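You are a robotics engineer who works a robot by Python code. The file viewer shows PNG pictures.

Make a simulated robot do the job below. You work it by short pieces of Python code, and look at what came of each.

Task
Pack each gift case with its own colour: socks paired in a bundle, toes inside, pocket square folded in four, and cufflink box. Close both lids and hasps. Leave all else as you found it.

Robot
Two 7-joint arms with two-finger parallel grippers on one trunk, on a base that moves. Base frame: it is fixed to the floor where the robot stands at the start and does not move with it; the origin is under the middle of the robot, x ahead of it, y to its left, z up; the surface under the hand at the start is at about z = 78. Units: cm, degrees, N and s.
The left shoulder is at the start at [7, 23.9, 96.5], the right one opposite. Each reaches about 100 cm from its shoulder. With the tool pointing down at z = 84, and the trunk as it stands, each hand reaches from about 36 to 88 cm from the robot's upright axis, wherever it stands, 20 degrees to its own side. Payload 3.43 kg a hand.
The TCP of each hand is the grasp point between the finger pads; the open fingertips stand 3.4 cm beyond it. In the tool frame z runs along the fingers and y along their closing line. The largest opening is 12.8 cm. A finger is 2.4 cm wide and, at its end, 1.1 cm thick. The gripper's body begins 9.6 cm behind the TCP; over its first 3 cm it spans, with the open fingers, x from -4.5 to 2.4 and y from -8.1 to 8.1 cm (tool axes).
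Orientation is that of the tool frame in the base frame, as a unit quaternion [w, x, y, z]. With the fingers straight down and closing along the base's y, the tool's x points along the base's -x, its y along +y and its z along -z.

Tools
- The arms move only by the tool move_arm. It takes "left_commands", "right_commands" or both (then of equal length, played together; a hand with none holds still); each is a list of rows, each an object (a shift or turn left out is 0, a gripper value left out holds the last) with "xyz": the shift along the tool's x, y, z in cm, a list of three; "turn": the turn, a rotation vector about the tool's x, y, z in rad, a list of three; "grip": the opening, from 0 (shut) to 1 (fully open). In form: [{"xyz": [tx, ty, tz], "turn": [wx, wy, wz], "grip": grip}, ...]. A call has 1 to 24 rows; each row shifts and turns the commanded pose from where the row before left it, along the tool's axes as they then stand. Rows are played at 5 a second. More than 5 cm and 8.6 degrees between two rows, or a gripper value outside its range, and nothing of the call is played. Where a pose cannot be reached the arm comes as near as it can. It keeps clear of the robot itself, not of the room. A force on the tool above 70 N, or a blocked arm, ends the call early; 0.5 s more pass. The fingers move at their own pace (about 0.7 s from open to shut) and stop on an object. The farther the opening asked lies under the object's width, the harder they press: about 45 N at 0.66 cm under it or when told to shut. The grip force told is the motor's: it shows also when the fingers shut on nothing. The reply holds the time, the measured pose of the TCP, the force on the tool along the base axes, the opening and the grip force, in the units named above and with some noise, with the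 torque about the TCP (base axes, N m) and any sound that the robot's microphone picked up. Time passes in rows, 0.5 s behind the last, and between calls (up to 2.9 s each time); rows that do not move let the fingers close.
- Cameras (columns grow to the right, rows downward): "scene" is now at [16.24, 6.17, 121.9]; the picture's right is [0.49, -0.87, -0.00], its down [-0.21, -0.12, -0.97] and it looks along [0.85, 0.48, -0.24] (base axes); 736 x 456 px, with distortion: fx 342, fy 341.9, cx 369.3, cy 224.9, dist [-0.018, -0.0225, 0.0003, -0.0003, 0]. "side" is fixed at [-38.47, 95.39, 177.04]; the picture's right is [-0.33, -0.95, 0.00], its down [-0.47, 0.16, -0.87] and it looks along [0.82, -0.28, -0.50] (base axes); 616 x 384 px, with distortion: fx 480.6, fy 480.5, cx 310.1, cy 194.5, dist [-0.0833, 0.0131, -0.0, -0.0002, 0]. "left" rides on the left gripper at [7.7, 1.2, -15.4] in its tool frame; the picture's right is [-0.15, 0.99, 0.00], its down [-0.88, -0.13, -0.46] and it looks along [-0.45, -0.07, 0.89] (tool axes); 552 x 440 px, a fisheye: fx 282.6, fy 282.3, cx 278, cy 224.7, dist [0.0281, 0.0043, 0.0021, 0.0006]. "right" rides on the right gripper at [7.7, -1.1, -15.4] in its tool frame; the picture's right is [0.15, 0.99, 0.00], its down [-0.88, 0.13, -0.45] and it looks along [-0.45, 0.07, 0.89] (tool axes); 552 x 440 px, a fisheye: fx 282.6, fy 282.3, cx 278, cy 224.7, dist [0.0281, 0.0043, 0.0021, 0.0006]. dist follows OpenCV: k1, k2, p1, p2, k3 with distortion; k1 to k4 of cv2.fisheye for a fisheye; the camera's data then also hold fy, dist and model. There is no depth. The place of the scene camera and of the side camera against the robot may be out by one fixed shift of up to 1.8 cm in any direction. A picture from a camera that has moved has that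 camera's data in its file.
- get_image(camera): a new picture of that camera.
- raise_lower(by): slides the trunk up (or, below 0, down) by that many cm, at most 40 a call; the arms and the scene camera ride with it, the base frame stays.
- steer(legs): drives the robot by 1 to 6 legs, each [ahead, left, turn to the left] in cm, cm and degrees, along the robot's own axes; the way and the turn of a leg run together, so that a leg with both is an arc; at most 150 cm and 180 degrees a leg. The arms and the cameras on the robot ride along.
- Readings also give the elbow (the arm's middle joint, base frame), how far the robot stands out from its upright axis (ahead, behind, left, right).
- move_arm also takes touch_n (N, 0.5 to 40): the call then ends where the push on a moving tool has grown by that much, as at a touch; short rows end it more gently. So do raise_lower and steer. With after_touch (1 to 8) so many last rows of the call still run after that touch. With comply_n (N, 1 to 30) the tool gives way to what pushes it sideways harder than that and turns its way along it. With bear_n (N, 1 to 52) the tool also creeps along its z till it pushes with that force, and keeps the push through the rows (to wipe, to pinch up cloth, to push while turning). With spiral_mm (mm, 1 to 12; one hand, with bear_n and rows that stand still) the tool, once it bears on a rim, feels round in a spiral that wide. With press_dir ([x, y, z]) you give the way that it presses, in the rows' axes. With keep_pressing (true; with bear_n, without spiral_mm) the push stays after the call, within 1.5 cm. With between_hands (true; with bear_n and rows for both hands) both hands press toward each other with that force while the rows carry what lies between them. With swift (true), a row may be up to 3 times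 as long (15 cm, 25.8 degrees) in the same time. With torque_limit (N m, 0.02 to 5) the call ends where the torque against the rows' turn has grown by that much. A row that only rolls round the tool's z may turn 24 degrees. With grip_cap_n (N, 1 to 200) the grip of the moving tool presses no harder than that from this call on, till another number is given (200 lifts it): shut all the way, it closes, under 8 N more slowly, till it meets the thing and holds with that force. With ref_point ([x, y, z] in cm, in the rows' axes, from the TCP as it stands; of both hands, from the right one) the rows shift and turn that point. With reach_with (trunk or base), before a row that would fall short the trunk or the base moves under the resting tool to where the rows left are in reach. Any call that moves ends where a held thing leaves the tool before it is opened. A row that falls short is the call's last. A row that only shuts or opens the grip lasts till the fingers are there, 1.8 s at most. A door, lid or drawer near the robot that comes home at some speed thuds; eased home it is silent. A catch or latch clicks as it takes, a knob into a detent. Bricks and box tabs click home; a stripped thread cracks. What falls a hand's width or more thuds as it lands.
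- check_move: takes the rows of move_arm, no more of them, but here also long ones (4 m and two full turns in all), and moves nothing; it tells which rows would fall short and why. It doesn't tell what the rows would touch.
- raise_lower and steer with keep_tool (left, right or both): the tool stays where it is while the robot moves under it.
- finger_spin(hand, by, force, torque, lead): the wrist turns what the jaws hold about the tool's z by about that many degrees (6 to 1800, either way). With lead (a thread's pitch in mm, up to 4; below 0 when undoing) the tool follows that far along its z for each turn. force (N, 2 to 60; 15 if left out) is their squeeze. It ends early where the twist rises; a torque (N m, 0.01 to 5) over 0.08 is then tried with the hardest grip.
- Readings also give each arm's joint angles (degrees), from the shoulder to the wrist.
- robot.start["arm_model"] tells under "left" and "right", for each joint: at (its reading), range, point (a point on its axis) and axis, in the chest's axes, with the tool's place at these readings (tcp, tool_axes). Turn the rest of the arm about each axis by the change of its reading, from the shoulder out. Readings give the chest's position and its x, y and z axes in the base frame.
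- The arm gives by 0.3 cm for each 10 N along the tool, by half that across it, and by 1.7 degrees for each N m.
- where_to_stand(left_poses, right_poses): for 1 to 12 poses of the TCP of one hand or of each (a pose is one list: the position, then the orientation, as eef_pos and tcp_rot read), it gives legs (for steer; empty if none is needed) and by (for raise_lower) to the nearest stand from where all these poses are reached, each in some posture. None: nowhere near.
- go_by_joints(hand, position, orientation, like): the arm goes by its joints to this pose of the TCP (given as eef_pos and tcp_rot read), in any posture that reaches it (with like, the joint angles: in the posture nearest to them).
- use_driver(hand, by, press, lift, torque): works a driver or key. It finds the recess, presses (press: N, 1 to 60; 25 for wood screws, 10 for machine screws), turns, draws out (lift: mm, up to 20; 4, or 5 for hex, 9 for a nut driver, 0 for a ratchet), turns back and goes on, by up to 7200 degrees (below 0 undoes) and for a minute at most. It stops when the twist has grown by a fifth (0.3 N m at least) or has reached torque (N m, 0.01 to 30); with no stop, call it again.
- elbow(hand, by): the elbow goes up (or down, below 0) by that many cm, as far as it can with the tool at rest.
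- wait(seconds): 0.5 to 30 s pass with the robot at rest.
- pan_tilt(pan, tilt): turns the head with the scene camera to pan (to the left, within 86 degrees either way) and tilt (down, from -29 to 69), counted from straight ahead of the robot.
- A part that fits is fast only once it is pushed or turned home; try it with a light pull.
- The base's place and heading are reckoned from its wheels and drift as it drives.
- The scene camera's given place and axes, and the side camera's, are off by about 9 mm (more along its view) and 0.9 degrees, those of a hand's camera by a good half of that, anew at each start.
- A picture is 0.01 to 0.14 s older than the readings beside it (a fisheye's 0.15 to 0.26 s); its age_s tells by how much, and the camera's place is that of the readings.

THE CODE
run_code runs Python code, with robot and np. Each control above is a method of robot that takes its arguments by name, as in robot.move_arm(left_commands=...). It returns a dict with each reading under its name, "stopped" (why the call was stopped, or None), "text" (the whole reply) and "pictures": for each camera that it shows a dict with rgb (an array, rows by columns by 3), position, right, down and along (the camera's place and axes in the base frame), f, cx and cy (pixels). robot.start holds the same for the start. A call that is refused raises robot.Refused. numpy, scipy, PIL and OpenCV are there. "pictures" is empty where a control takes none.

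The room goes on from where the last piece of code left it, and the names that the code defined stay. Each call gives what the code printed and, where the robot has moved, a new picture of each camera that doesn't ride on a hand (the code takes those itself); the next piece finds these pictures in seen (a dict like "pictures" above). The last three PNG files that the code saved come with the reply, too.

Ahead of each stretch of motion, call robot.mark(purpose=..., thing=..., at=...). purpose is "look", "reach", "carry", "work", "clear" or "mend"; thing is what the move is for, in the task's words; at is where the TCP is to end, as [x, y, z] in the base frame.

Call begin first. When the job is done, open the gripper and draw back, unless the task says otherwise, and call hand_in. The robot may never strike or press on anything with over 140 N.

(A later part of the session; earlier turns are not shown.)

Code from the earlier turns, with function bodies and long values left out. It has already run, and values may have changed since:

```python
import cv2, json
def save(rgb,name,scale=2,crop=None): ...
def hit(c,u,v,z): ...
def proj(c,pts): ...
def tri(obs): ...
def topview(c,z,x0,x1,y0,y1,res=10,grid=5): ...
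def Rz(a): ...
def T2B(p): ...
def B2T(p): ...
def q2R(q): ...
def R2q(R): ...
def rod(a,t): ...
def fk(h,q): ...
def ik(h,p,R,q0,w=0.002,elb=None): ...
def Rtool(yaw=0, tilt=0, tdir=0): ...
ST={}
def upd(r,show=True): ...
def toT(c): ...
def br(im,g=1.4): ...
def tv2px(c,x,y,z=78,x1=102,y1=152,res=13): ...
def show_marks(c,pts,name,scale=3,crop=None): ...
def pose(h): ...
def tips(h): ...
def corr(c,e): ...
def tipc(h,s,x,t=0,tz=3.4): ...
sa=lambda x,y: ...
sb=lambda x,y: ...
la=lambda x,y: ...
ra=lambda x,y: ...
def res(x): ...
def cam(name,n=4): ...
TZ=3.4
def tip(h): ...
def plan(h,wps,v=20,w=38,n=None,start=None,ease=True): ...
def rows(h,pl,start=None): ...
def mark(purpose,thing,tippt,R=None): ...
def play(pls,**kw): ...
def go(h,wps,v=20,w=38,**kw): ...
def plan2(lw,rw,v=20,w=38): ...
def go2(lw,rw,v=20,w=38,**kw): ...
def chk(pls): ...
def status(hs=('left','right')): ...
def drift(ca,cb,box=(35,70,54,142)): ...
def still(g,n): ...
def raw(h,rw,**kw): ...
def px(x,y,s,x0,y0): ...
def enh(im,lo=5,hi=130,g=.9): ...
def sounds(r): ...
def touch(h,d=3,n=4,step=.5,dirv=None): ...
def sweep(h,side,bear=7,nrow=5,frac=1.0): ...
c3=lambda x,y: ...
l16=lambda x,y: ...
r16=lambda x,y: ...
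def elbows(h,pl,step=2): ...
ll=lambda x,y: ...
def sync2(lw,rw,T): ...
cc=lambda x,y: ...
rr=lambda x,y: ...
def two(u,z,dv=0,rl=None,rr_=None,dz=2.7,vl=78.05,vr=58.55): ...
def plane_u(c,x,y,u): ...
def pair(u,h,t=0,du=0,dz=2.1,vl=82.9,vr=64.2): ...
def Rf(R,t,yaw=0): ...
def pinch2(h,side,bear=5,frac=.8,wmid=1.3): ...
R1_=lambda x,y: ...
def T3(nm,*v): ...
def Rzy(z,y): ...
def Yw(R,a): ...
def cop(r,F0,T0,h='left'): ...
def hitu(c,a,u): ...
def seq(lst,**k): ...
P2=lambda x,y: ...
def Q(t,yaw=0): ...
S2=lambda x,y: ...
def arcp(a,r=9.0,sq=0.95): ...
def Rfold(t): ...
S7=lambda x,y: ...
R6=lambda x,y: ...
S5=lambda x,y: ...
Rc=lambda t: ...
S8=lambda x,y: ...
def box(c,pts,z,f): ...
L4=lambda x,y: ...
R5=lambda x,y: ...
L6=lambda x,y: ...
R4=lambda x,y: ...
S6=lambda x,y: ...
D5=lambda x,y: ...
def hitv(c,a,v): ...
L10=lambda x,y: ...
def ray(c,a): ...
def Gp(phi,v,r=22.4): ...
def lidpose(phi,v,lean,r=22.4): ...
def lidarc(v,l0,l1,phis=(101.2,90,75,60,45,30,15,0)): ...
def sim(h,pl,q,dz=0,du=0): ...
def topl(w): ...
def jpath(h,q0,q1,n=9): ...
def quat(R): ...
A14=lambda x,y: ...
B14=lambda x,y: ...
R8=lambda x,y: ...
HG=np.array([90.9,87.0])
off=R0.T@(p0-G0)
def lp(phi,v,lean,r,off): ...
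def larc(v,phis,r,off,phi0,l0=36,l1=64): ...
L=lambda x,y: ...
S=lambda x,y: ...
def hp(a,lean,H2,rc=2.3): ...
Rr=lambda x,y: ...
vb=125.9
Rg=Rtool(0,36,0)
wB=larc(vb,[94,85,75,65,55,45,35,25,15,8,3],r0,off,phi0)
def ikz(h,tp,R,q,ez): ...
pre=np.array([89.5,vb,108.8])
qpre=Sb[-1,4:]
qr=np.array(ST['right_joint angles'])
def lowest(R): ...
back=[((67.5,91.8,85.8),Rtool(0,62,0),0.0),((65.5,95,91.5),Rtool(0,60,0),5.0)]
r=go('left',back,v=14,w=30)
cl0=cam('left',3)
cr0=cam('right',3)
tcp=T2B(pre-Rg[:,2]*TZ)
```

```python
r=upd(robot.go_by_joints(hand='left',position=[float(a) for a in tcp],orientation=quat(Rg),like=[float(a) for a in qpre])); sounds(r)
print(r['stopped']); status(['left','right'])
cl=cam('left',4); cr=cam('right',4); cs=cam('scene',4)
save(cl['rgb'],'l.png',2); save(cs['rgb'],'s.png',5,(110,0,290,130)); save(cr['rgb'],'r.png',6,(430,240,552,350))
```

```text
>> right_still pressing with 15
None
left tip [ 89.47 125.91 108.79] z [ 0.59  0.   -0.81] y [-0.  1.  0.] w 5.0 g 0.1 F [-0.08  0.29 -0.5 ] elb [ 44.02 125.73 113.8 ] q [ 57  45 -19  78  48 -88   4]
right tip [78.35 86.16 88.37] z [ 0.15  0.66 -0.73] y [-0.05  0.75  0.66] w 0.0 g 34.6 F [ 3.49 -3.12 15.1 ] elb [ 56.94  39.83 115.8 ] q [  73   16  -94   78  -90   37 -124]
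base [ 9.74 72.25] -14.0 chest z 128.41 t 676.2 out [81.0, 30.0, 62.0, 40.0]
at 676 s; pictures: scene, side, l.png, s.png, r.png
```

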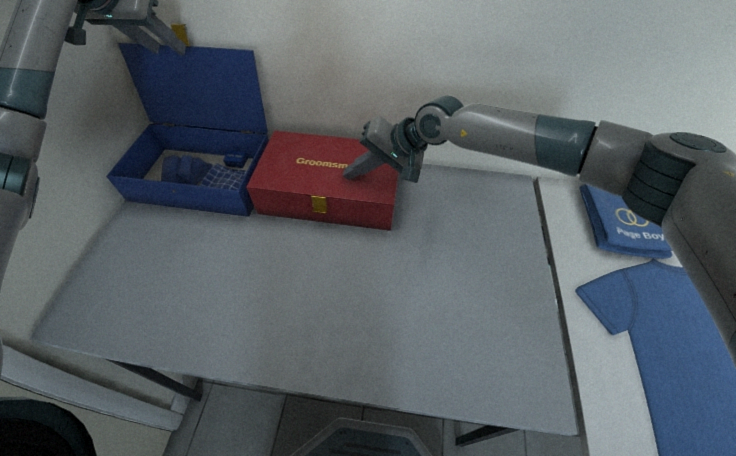

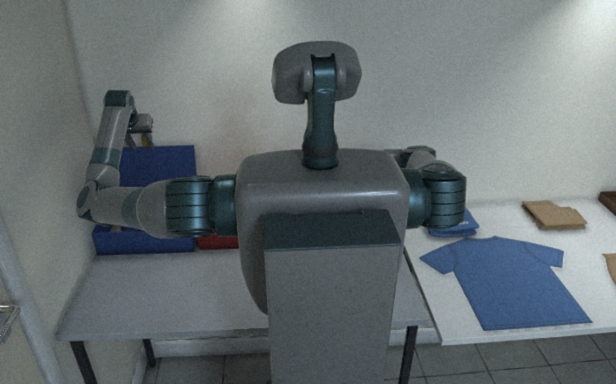

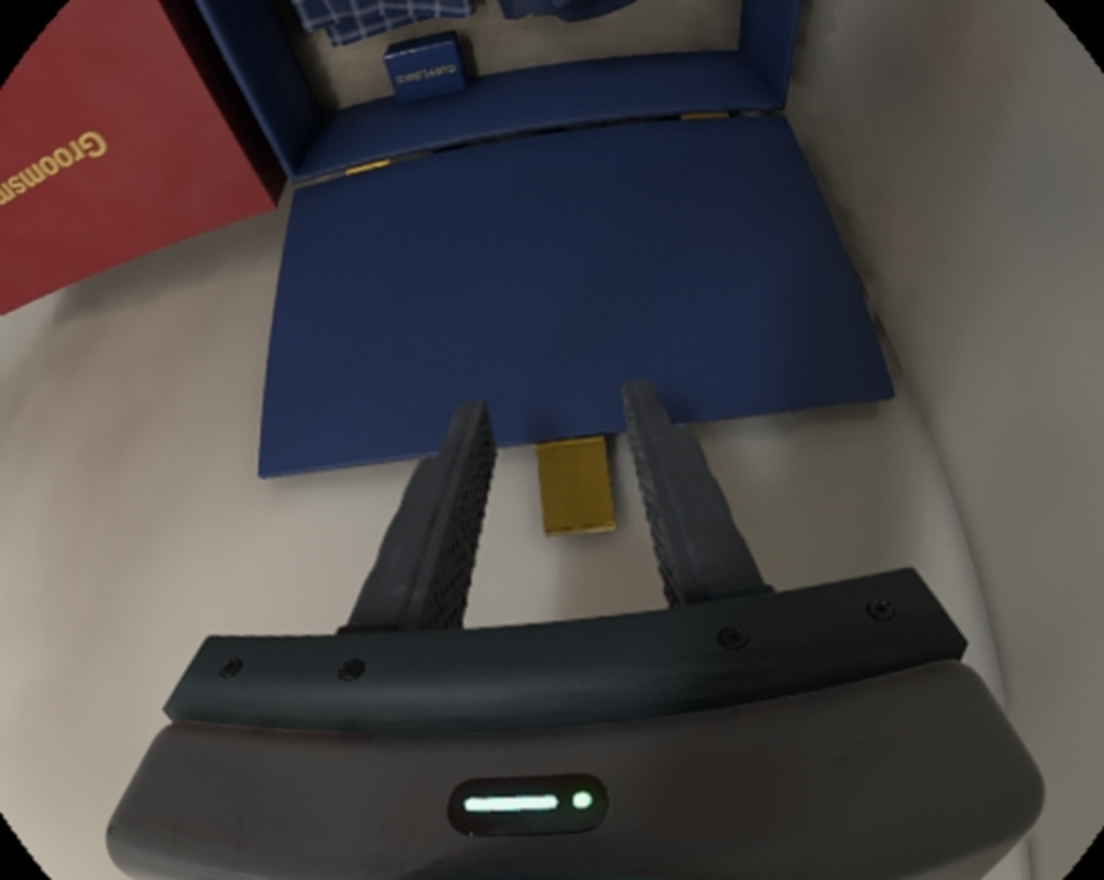

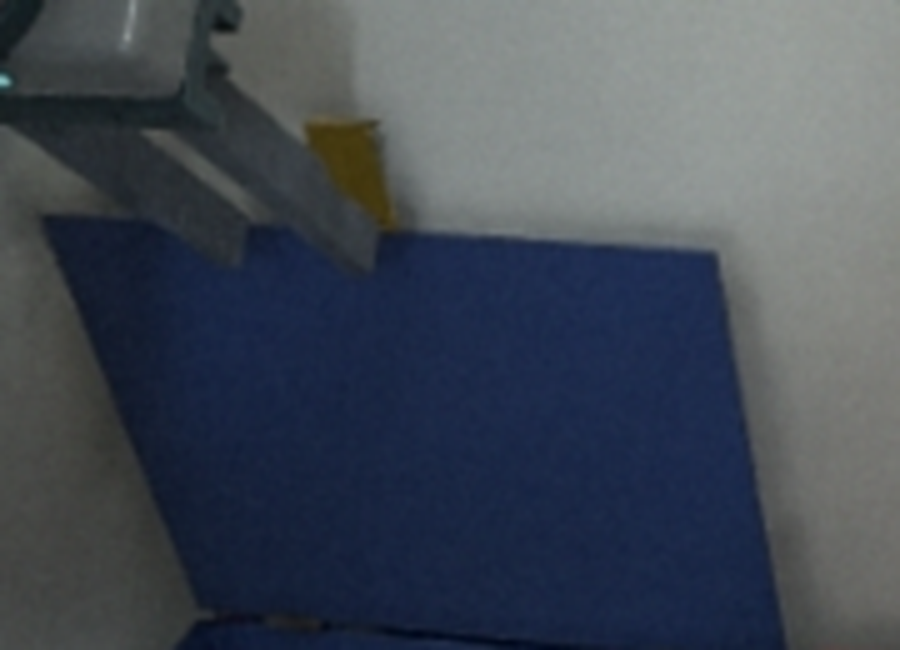

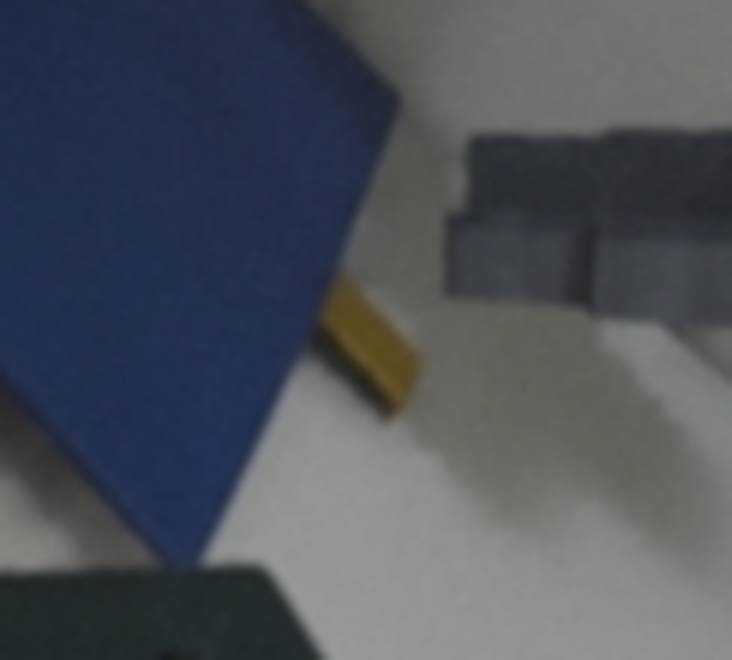

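```python
Rr=lambda x,y:px(x,y,6,430,240); S=lambda x,y:px(x,y,5,110,0)
print('base R',tri([(cl,537/2,443/2),(cr,*Rr(318,322)),(cs,*S(395,228))]))
print('base L',tri([(cl,605/2,436/2),(cr,*Rr(345,272))]))
print('tip R',tri([(cl,545/2,534/2),(cr,*Rr(398,410)),(cs,*S(373,123))]))
print('tip L',tri([(cl,615/2,529/2),(cr,*Rr(424,365)),(cs,*S(306,124))]))
for nm,a,u in [('bR',(537/2,443/2),94.55),('bL',(605/2,436/2),94.55),('tR',(545/2,534/2),95.0),('tL',(615/2,529/2),95.0),('lidR',(259/2,475/2),94.3),('lidL',(893/2,397/2),94.3)]:
    print(nm,hitu(cl,a,u))
q=np.array(ST['left_joint angles'])
pl=plan('left',[((94.2,vb,108.3),Rg,5.0)]+wB+[((70,vb,84.4),Rtool(0,62,0),0)],v=10,w=25)
print(np.round(sim('left',pl,q)[::3]))
```

```text
base R (array([ 94.64, 124.47, 106.99]), [0.035579945427500176, 0.16382756620161856, 0.13151296828262085])
base L (array([ 94.41, 127.69, 107.2 ]), [0.025947122822758205, 0.025947122822750072])
tip R (array([ 95.53, 124.43, 111.07]), [0.10915324932145387, 0.1403324187446332, 0.08916378950171773])
tip L (array([ 95.26, 127.51, 111.24]), [0.20865267976605664, 0.06122940153617378, 0.24316904556750824])
bR [ 94.55 124.51 107.01]
bL [ 94.55 127.7  107.1 ]
tR [ 95.   124.51 111.37]
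tL [ 95.   127.61 111.52]
lidR [ 94.3  109.57 106.9 ]
lidL [ 94.3  142.42 107.05]
[[ 46. 124. 115.   0.  59.  42. -21.  71.  46. -86.   1.]
 [ 45. 125. 114.   0.  58.  42. -20.  72.  46. -84.   2.]
 [ 39. 128. 111.   0.  45.  49. -14.  90.  49. -83.   8.]
 [ 32. 131. 108.   0.  29.  54.  -5. 103.  50. -77.  13.]
 [ 24. 131. 105.   0.  11.  54.   6. 112.  48. -69.  15.]
 [ 18. 129. 101.   0.  -3.  50.  15. 116.  45. -60.  12.]
 [ 13. 126.  98.   0. -12.  43.  17. 115.  42. -48.   6.]
 [ 11. 124.  96.   0. -15.  39.  15. 109.  41. -36.   0.]]
at 676 s; pictures: none, as the robot has not moved
```

```python
vb=126.05
Rh=Rtool(0,46,72)@Rz(np.radians(-15)); Rp=Rtool(0,48,68)@Rz(np.radians(-22))
wR=[((78.2,86.5,91),Rtool(0,42,78),None),((77,94,93.3),Rtool(0,44,75)@Rz(np.radians(-7)),None),((75.5,103,93),Rh,None)]
plR=plan('right',wR,v=16,w=30)
tst=plan('right',wR+[((74.8,111,91),Rp,None),((74.5,114.5,88.4),Rp,None)],v=16,w=30); chk({'right':tst}); print(elbows('right',tst,50)[-1], lowest(Rp))
plL=plan('left',[((93.4,vb,108.28),Rg,5.0)],v=5,w=30)
print(len(plR),len(plL))
```

```text
CHECK every row is in reach
[  54.   66.  115.    0.   71.  -20. -101.   49. -107.   28. -126.] (np.float64(3.1296950582193217), np.float64(4.576767667878549))
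8 5
at 676 s; pictures: scene, side
```

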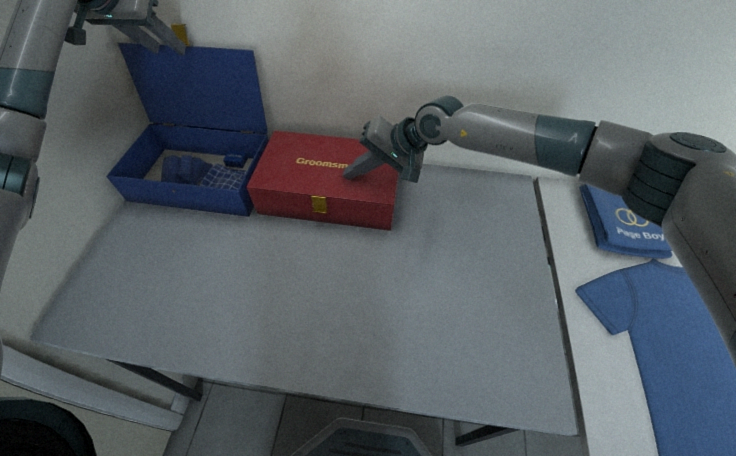

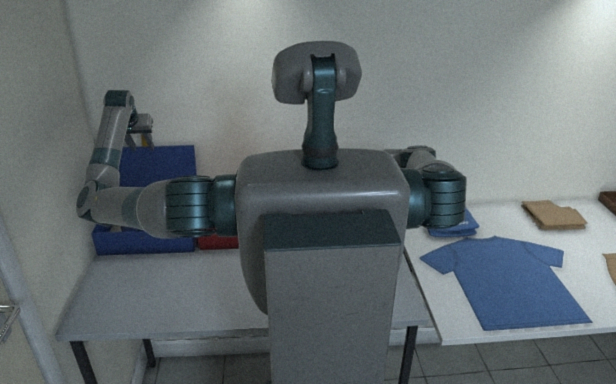

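```python
mark('reach','hasp of the blue lid',(94.2,vb,108.27),Rg)
plL=plan('left',[((93.4,vb,108.28),Rg,5.0)],v=5,w=30,n=len(plR))
r=play({'left':plL,'right':plR}); print(r['stopped'])
p,R=tip('left'); d=np.array([94.22,vb,108.27])-p; print(p,d)
dv=R.T@d/4
r=raw('left',[{'xyz':[float(a) for a in dv]} for i in range(4)],touch_n=3); print(r['stopped'])
status(['left','right'])
cl=cam('left',4); cr=cam('right',4)
save(cl['rgb'],'l.png',4,(180,150,380,330)); save(cr['rgb'],'r.png',2)
```

```text
None
[ 93.46 126.08 108.21] [ 0.76 -0.03  0.06]
None
left tip [ 94.14 126.01 108.3 ] z [ 0.59  0.   -0.81] y [-0.  1. -0.] w 5.0 g 0.0 F [ 0.27 -0.24  0.2 ] elb [ 47.51 123.01 115.8 ] q [ 63  40 -22  65  45 -84  -1]
right tip [ 75.24 103.02  91.86] z [ 0.22  0.68 -0.7 ] y [-0.34  0.73  0.6 ] w 0.0 g 34.5 F [ 1.38 -0.16 -1.6 ] elb [ 58.14  53.15 117.8 ] q [  76   -2  -97   73 -107   35 -115]
base [ 9.74 72.25] -14.0 chest z 128.4 t 680.1 out [86.0, 30.0, 60.0, 30.0]
at 680 s; pictures: scene, side, l.png, r.png
```

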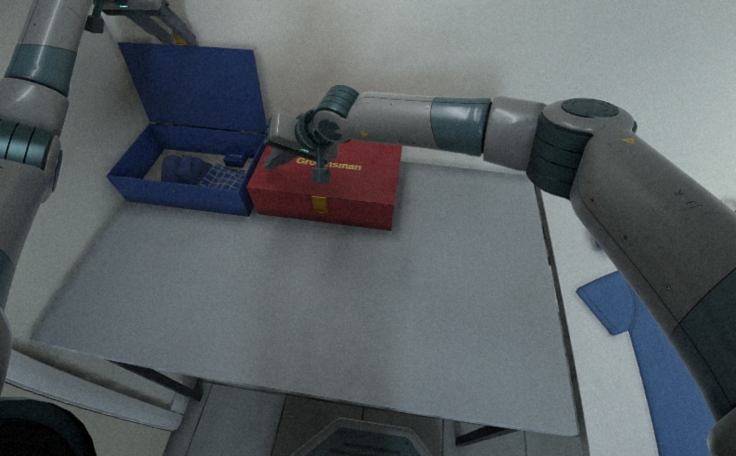

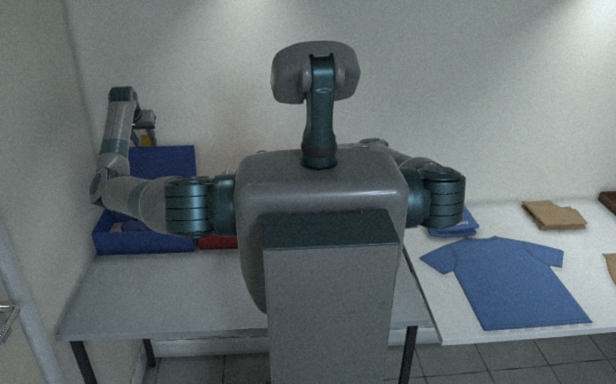

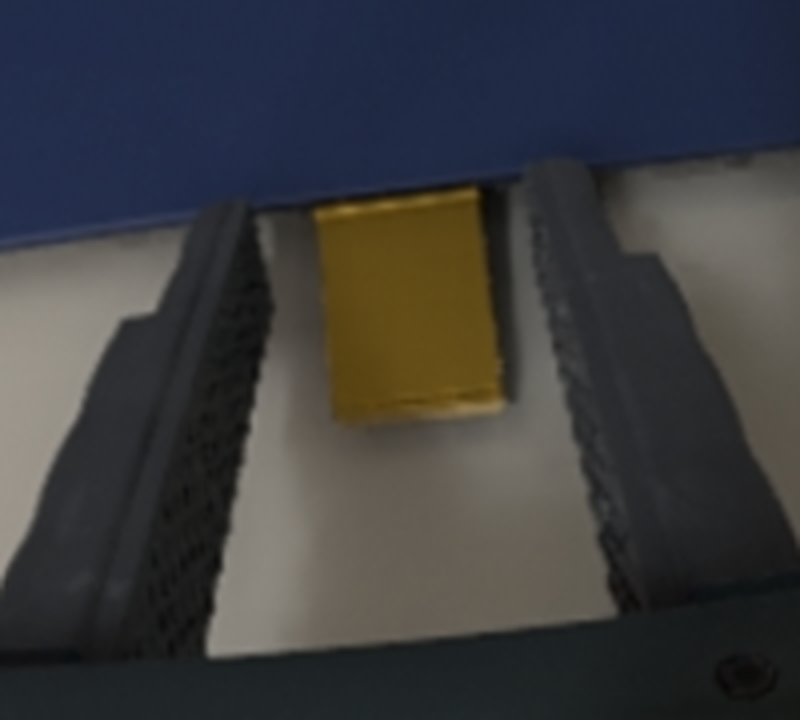

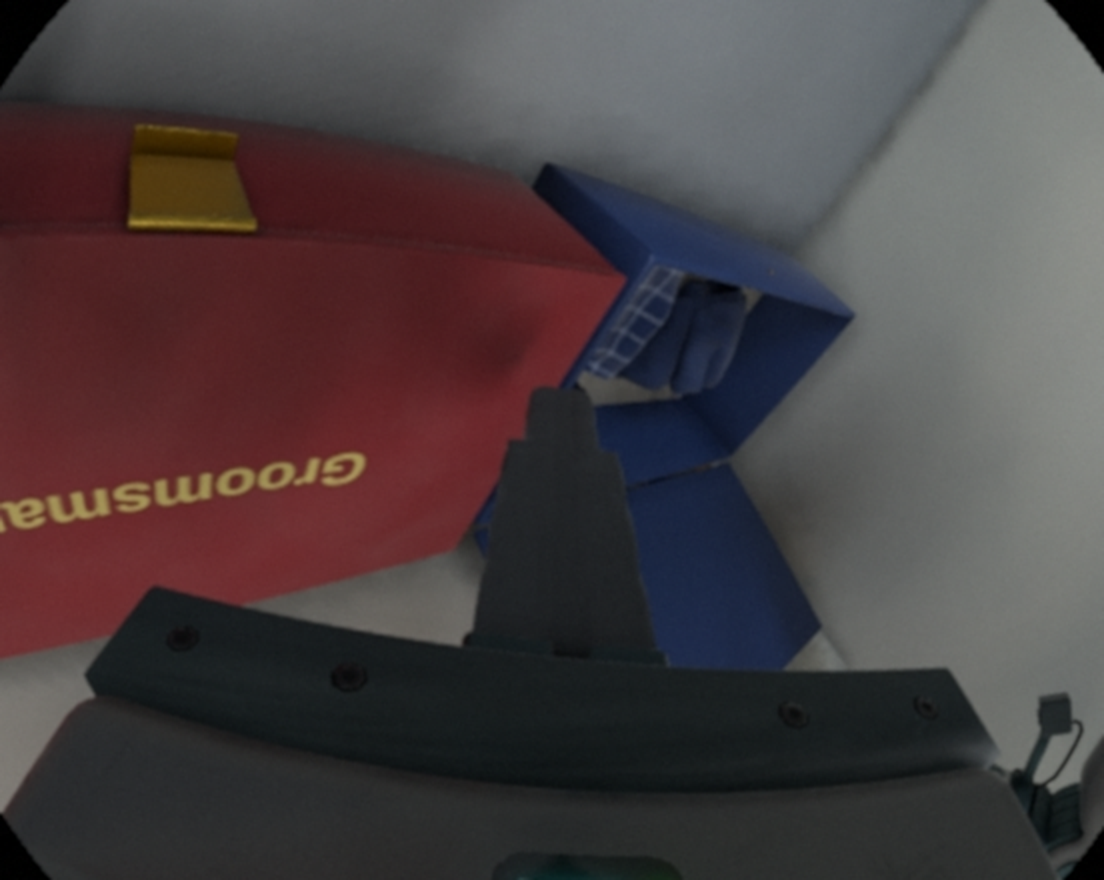

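```python
p,R=tip('left'); dv=R.T@np.array([0.13,0.03,-0.03])
r=raw('left',[{'xyz':[float(a) for a in dv],'grip':0.0}]+still(0.0,3),grip_cap_n=8)
status(['left'])
cl=cam('left',3)
save(cl['rgb'],'l.png',4,(180,150,380,330))
p0,R0=tip('left'); G0=p0-R0@off
r0b=np.hypot(G0[0]-HG[0],G0[2]-HG[1]); phi0b=np.degrees(np.arctan2(G0[2]-HG[1],-(G0[0]-HG[0]))); print(r0b,phi0b)
wB=larc(p0[1],[94,85,75,65,55,45,35,25,15,8],r0b,off,phi0b)
pl=plan('left',wB,v=11,w=25); chk({'left':pl}); print(elbows('left',pl,2))
```

```text
left tip [ 94.2  126.04 108.36] z [ 0.59 -0.   -0.81] y [-0.  1. -0.] w 3.13 g 10.4 F [-1.99 -0.31  1.  ] elb [ 47.54 122.92 115.8 ] q [ 63  40 -22  65  45 -84  -1]
base [ 9.74 72.25] -14.0 chest z 128.4 t 681.5 out [86.0, 30.0, 60.0, 30.0]
22.453176450517304 100.3517683690696
CHECK every row is in reach
[[ 47. 124. 115.   0.  61.  41. -21.  68.  46. -84.   0.]
 [ 42. 127. 112.   0.  52.  46. -17.  82.  48. -84.   5.]
 [ 37. 129. 110.   0.  42.  50. -12.  93.  49. -82.   9.]
 [ 32. 131. 108.   0.  30.  53.  -5. 102.  50. -78.  12.]
 [ 27. 131. 106.   0.  18.  54.   3. 109.  49. -73.  14.]
 [ 22. 130. 103.   0.   6.  52.  11. 114.  47. -68.  13.]
 [ 18. 129. 100.   0.  -3.  48.  16. 116.  44. -61.  10.]
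 [ 14. 126.  98.   0. -10.  43.  18. 116.  43. -53.   6.]
 [ 12. 124.  96.   0. -14.  40.  18. 113.  42. -44.   2.]
 [ 11. 124.  96.   0. -14.  39.  18. 112.  42. -42.   1.]]
at 682 s; pictures: scene, side, l.png
```

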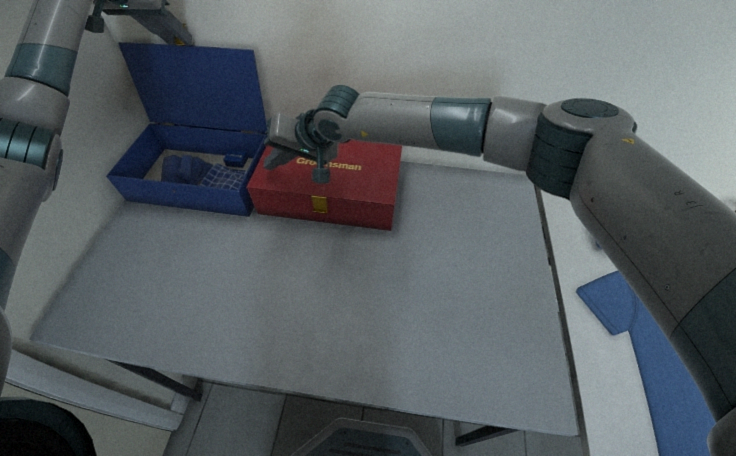

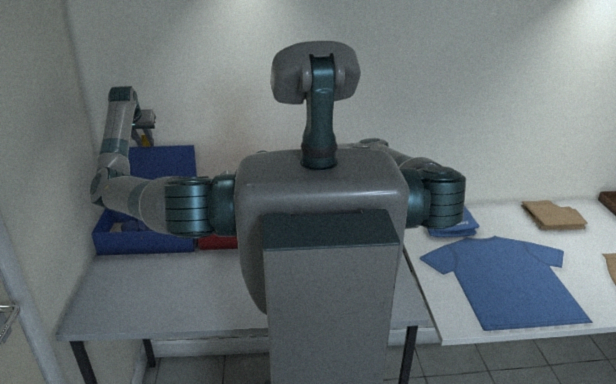

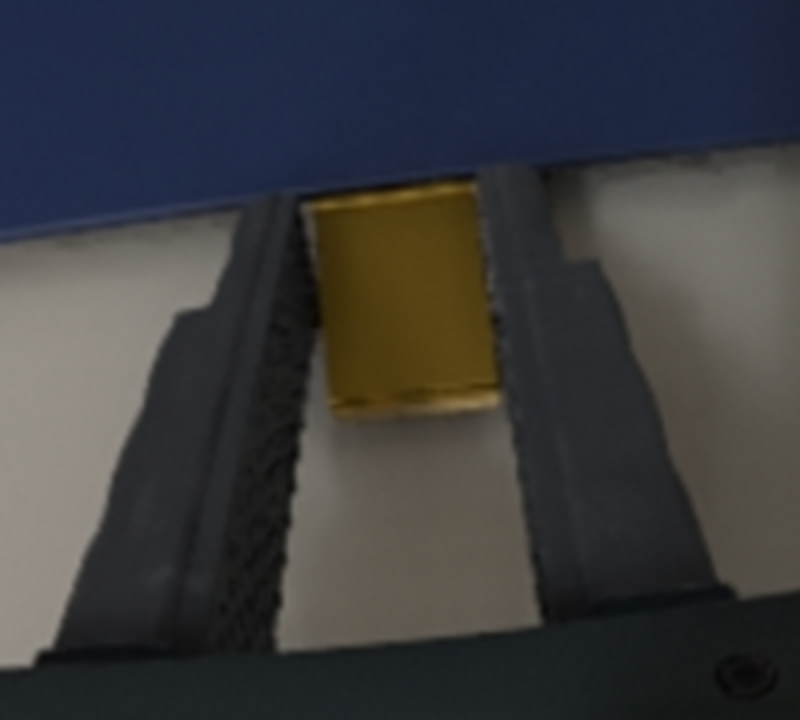

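```python
cd=cam('side',3)
for nm,a in [('handle',(10,312)),('handle2',(3,335)),('frame',(30,310)),('frame2',(5,250)),('frame3',(55,375))]:
    print(nm,hitv(cd,a,143.5),hitv(cd,a,138))
im=cd['rgb'].copy()
for e in [(32,131,108),(22,130,103),(14,126,98),(11,124,96)]:
    x,y=proj(cd,[T2B(np.array(e,float))])[0]; cv2.circle(im,(int(x),int(y)),3,(255,0,0),-1)
save(im,'d.png',3,(0,80,300,384))
```

```text
handle [ 20.26 143.5  102.73] [ 12.89 138.   109.45]
handle2 [ 15.25 143.5  100.71] [  8.34 138.   107.62]
frame [ 27.05 143.5   96.96] [ 19.07 138.   104.21]
frame2 [ 26.69 143.5  115.13] [ 18.74 138.   120.74]
frame3 [ 26.3  143.5   74.43] [ 18.39 138.    83.72]
at 682 s; pictures: d.png
```

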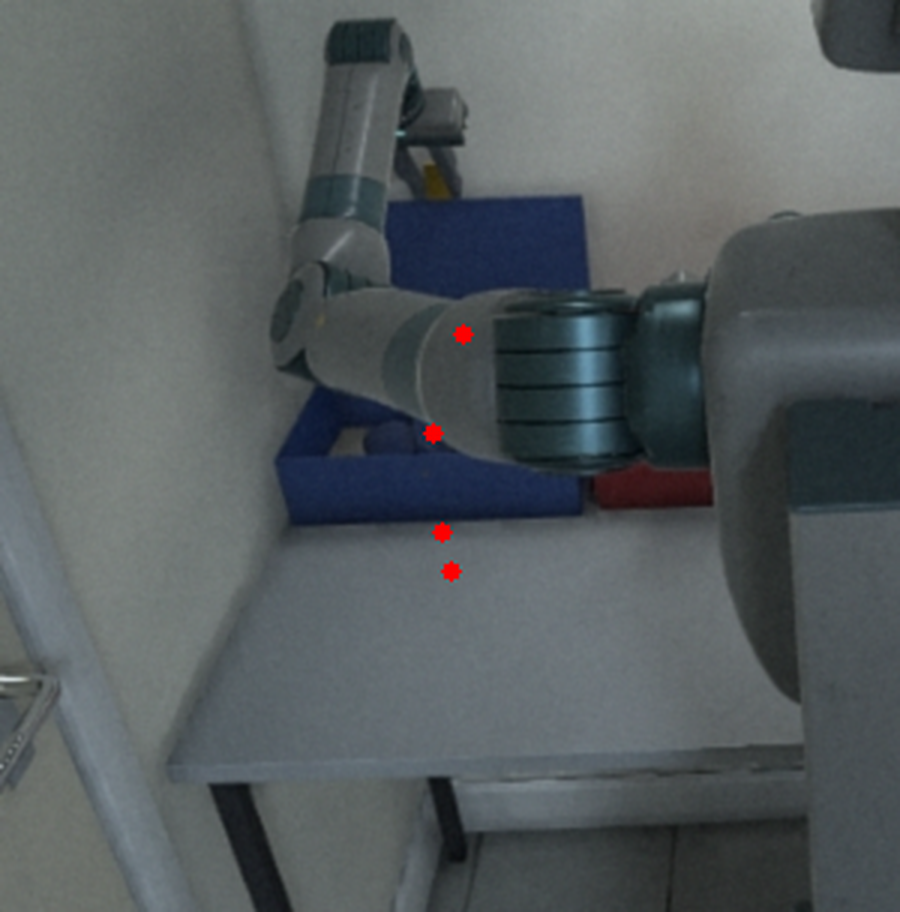

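```python
mark('work','blue lid',wB[-1][0],wB[-1][1])
r=go('left',wB[:1],v=6,w=20); print(r['stopped']); status(['left'])
cl=cam('left',3); save(cl['rgb'],'l.png',2)
q=np.array(ST['left_joint angles']); p,R=tip('left'); ez=B2T(ST['left_elbow'])[2]
pl=plan('left',wB[1:]+[((70,vb,84.4),Rtool(0,62,0),0)],v=11,w=25)
for dz in (0,-2,-3,-4):
    qq,e,el=ikz('left',p,R,q,ez+dz); S_=sim('left',pl,qq); k=S_[:,1].argmax()
    print(dz,np.round(el),'max',np.round(S_[k,:3]),'end',np.round(S_[-1]),'q6 min',S_[:,9].min().round())
```

```text
None
left tip [ 91.82 126.03 108.66] z [ 0.61  0.   -0.79] y [-0.  1. -0.] w 3.16 g 9.1 F [ 1.07 -0.55  1.3 ] elb [ 45.1  124.77 114.  ] q [ 58  43 -20  74  46 -85   2]
base [ 9.74 72.25] -14.0 chest z 128.4 t 683.1 out [84.0, 30.0, 61.0, 30.0]
0 [ 45. 124. 114.] max [ 27. 131. 105.] end [ 13. 123.  95.   0. -12.  37.  14. 105.  42. -36.  -4.] q6 min -85.0
-2 [ 47. 121. 112.] max [ 32. 126. 101.] end [ 15. 116.  90.   0.  -7.  25.  24. 105.  46. -47. -21.] q6 min -91.0
-3 [ 48. 119. 111.] max [ 37. 122. 101.] end [ 17. 111.  88.   0.  -3.  18.  31. 105.  46. -54. -29.] q6 min -95.0
-4 [ 50. 115. 110.] max [ 45. 116. 103.] end [ 22. 104.  87.   0.   4.   8.  42. 105.  43. -65. -42.] q6 min -102.0
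at 683 s; pictures: scene, side, l.png
```

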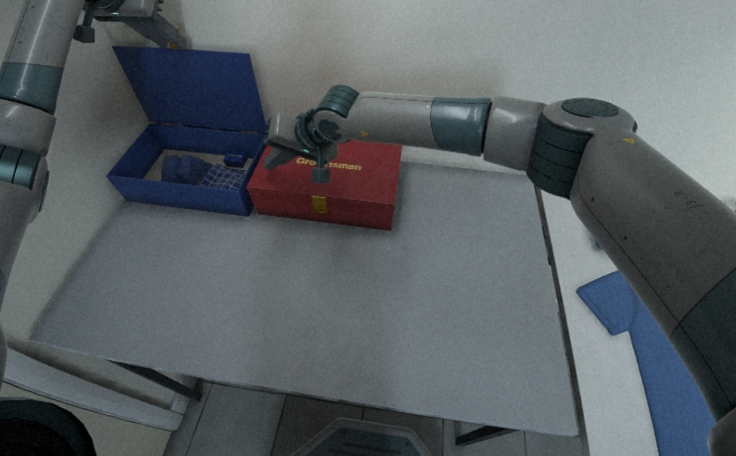

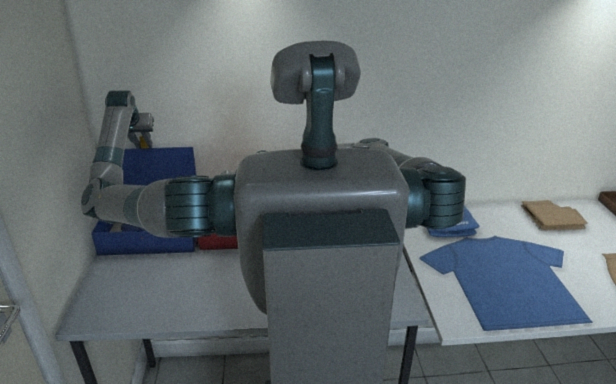

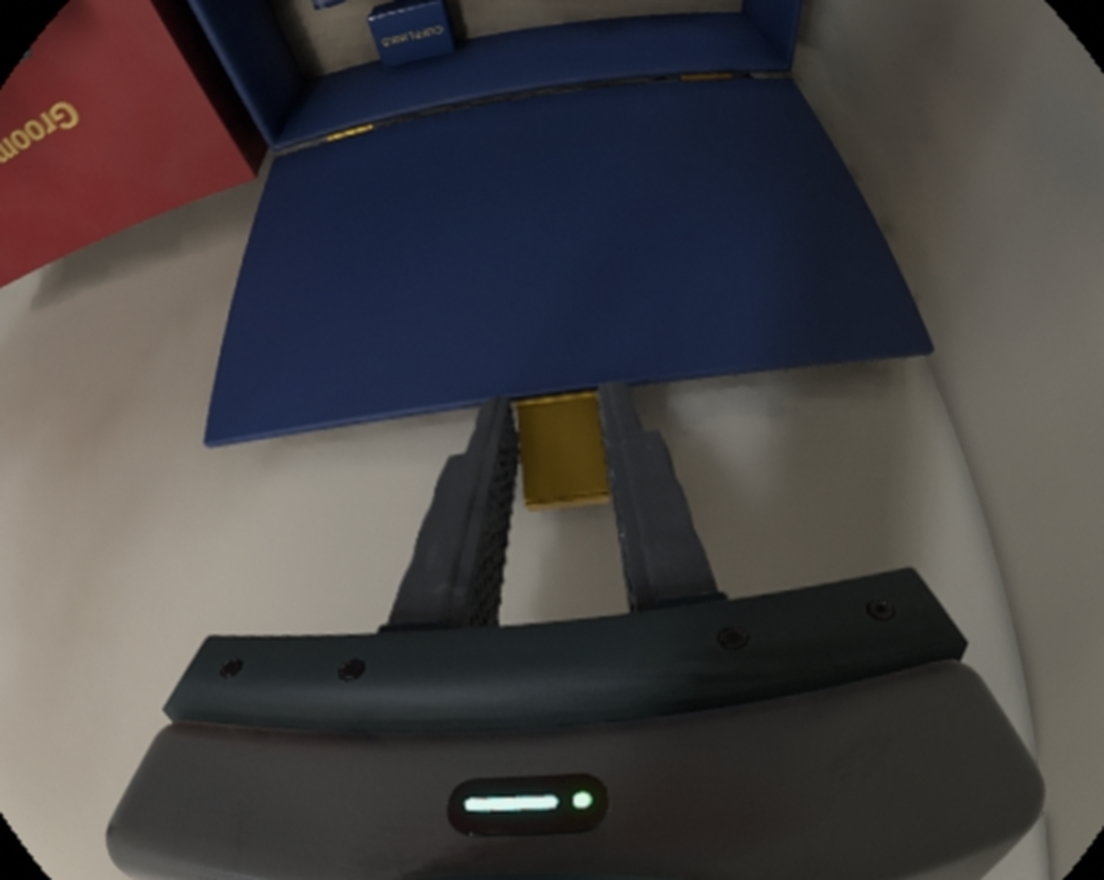

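```python
r=upd(robot.elbow(hand='left',by=-2.2)); sounds(r); print(r['stopped']); status(['left'])
q=np.array(ST['left_joint angles'])
pl=plan('left',wB[1:],v=11,w=25); chk({'left':pl}); print(elbows('left',pl,2))
```

```text
None
left tip [ 91.84 126.03 108.66] z [ 0.61 -0.   -0.79] y [0. 1. 0.] w 3.16 g 9.1 F [1.12 0.08 1.9 ] elb [ 46.5  122.13 112.1 ] q [ 56  38 -10  74  39 -89  -3]
base [ 9.74 72.25] -14.0 chest z 128.41 t 684.0 out [84.0, 30.0, 60.0, 30.0]
CHECK every row is in reach
[[ 46. 123. 111.   0.  54.  38.  -9.  76.  40. -89.  -2.]
 [ 42. 125. 108.   0.  45.  41.  -4.  88.  42. -90.   1.]
 [ 37. 126. 105.   0.  35.  43.   2.  98.  43. -88.   4.]
 [ 32. 126. 102.   0.  25.  43.   9. 106.  44. -86.   4.]
 [ 28. 125.  99.   0.  15.  41.  16. 112.  44. -81.   3.]
 [ 23. 124.  96.   0.   6.  38.  21. 116.  43. -75.  -0.]
 [ 19. 121.  94.   0.  -2.  34.  25. 116.  43. -67.  -5.]
 [ 15. 119.  92.   0.  -7.  30.  26. 115.  44. -58. -10.]
 [ 14. 118.  91.   0.  -9.  28.  26. 112.  45. -53. -14.]
 [ 14. 118.  91.   0.  -9.  28.  26. 112.  45. -53. -14.]]
at 684 s; pictures: scene, side
```

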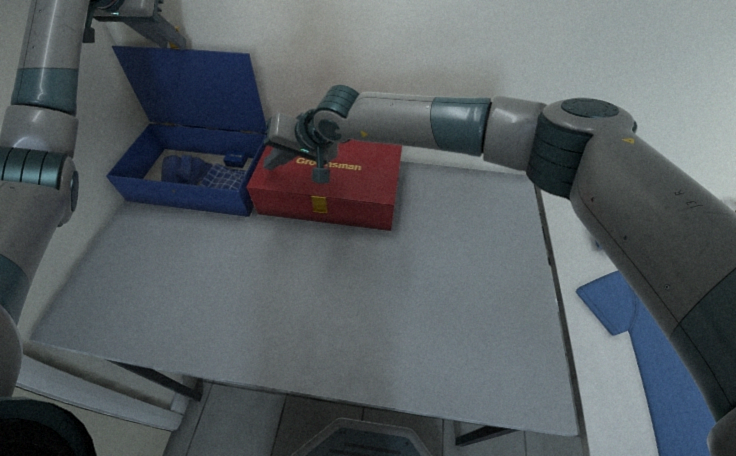

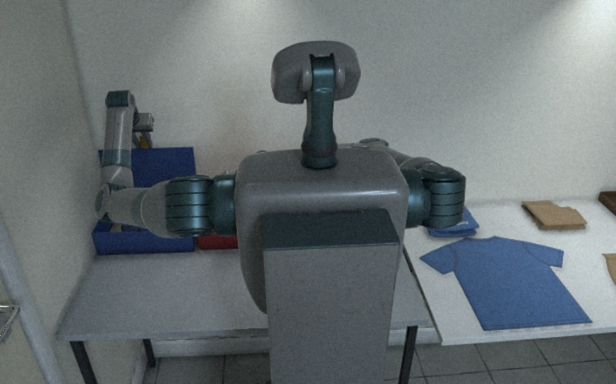

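```python
r=play({'left':pl}); print(r['stopped'])
status(['left','right'])
cl=cam('left',4); cr=cam('right',4); cs=cam('scene',4)
save(cl['rgb'],'l.png',2); save(cr['rgb'],'r.png',7,(330,60,450,170)); save(cs['rgb'],'s.png',6,(90,120,270,250))
```

```text
None
left tip [ 68.26 126.06  89.14] z [ 0.88 -0.   -0.48] y [ 0.  1. -0.] w 3.2 g 9.4 F [-0.27  0.65 -0.6 ] elb [ 12.91 118.61  91.9 ] q [-10  30  25 113  45 -52 -12]
right tip [ 75.17 103.04  91.91] z [ 0.22  0.68 -0.7 ] y [-0.34  0.73  0.6 ] w 0.0 g 34.9 F [ 2.09 -0.49 -1.9 ] elb [ 58.14  53.15 117.7 ] q [  76   -2  -97   72 -107   35 -116]
base [ 9.74 72.25] -14.0 chest z 128.36 t 688.7 out [68.0, 30.0, 60.0, 30.0]
at 689 s; pictures: scene, side, l.png, r.png, s.png
```

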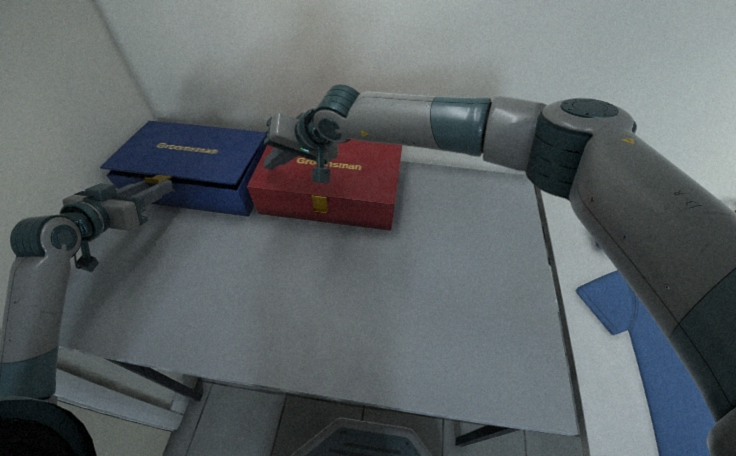

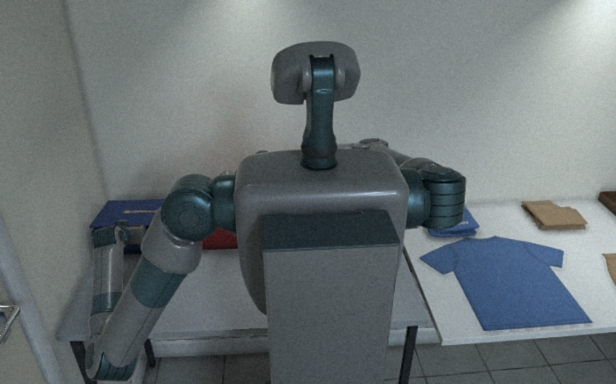

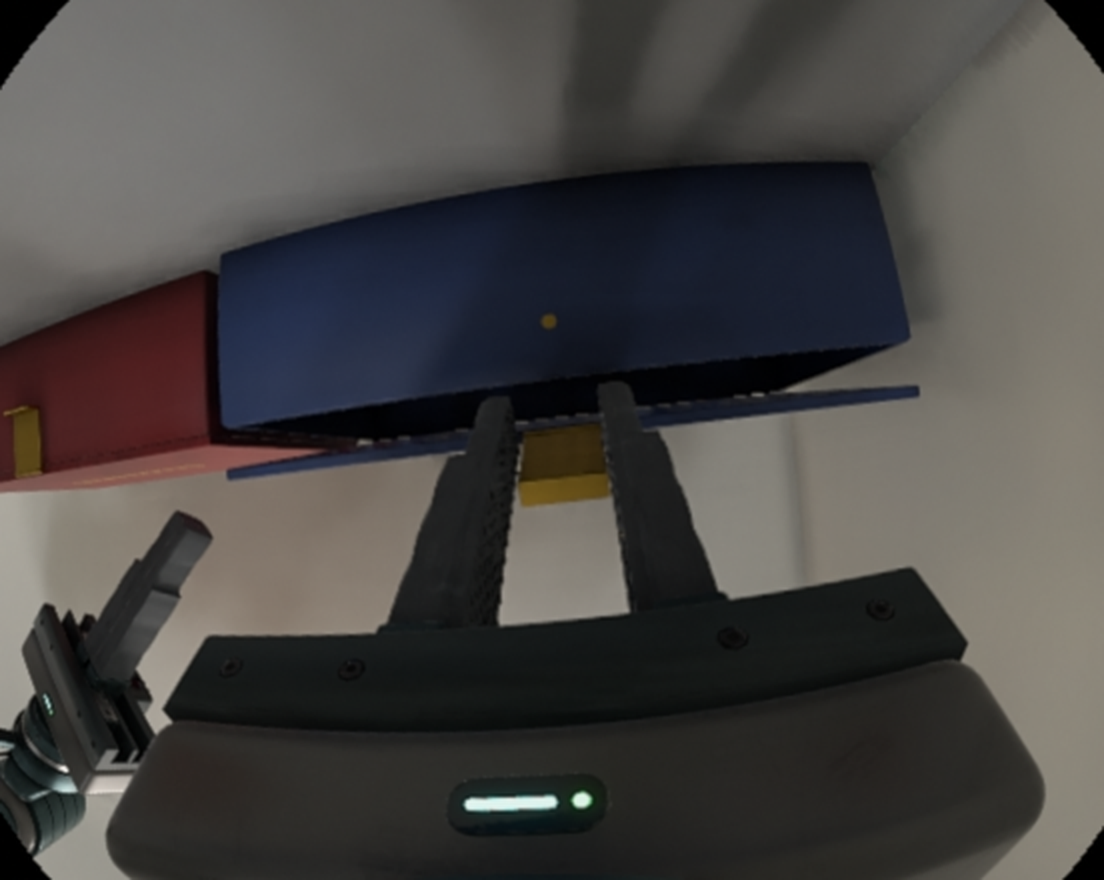

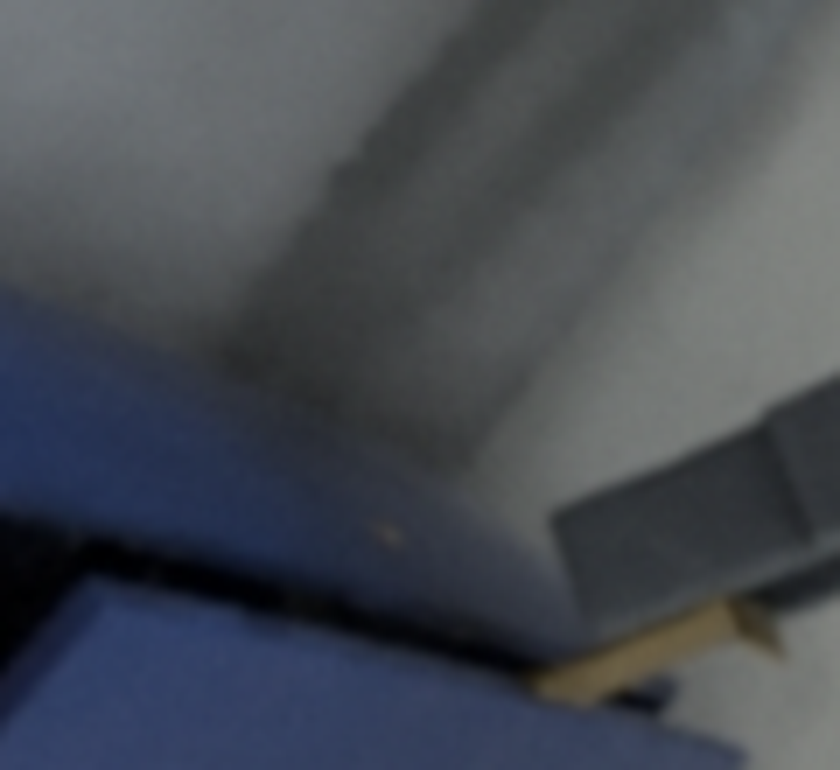

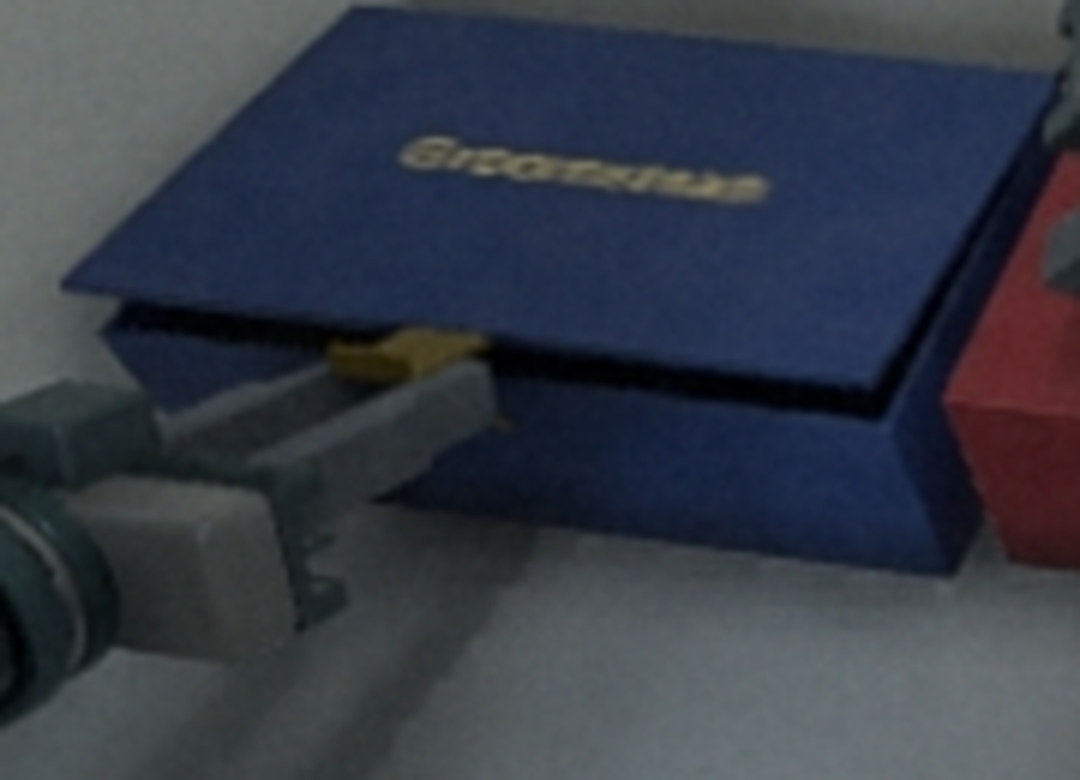

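```python
p1,R1=tip('left'); RL=Rtool(0,62,0)
w=[(p1+[-0.15,0,-1.4],RL,None),(p1+[-0.3,0,-2.9],RL,None)]
mark('work','blue lid',w[-1][0],RL)
r=go('left',w,v=1.6,w=20); print(r['stopped'])
status(['left'])
cl=cam('left',4); cr=cam('right',4); cs=cam('scene',4)
save(cl['rgb'],'l.png',2); save(cr['rgb'],'r.png',7,(330,60,450,170)); save(cs['rgb'],'s.png',6,(90,120,270,250))
```

```text
None
left tip [ 67.96 126.02  86.36] z [ 0.89  0.   -0.46] y [0.   1.   0.01] w 3.2 g 9.9 F [-1.92  1.05  2.7 ] elb [ 11.83 117.61  91.4 ] q [-11  28  24 110  46 -46 -15]
base [ 9.74 72.25] -14.0 chest z 128.36 t 691.3 out [68.0, 30.0, 60.0, 30.0]
at 691 s; pictures: scene, side, l.png, r.png, s.png
```

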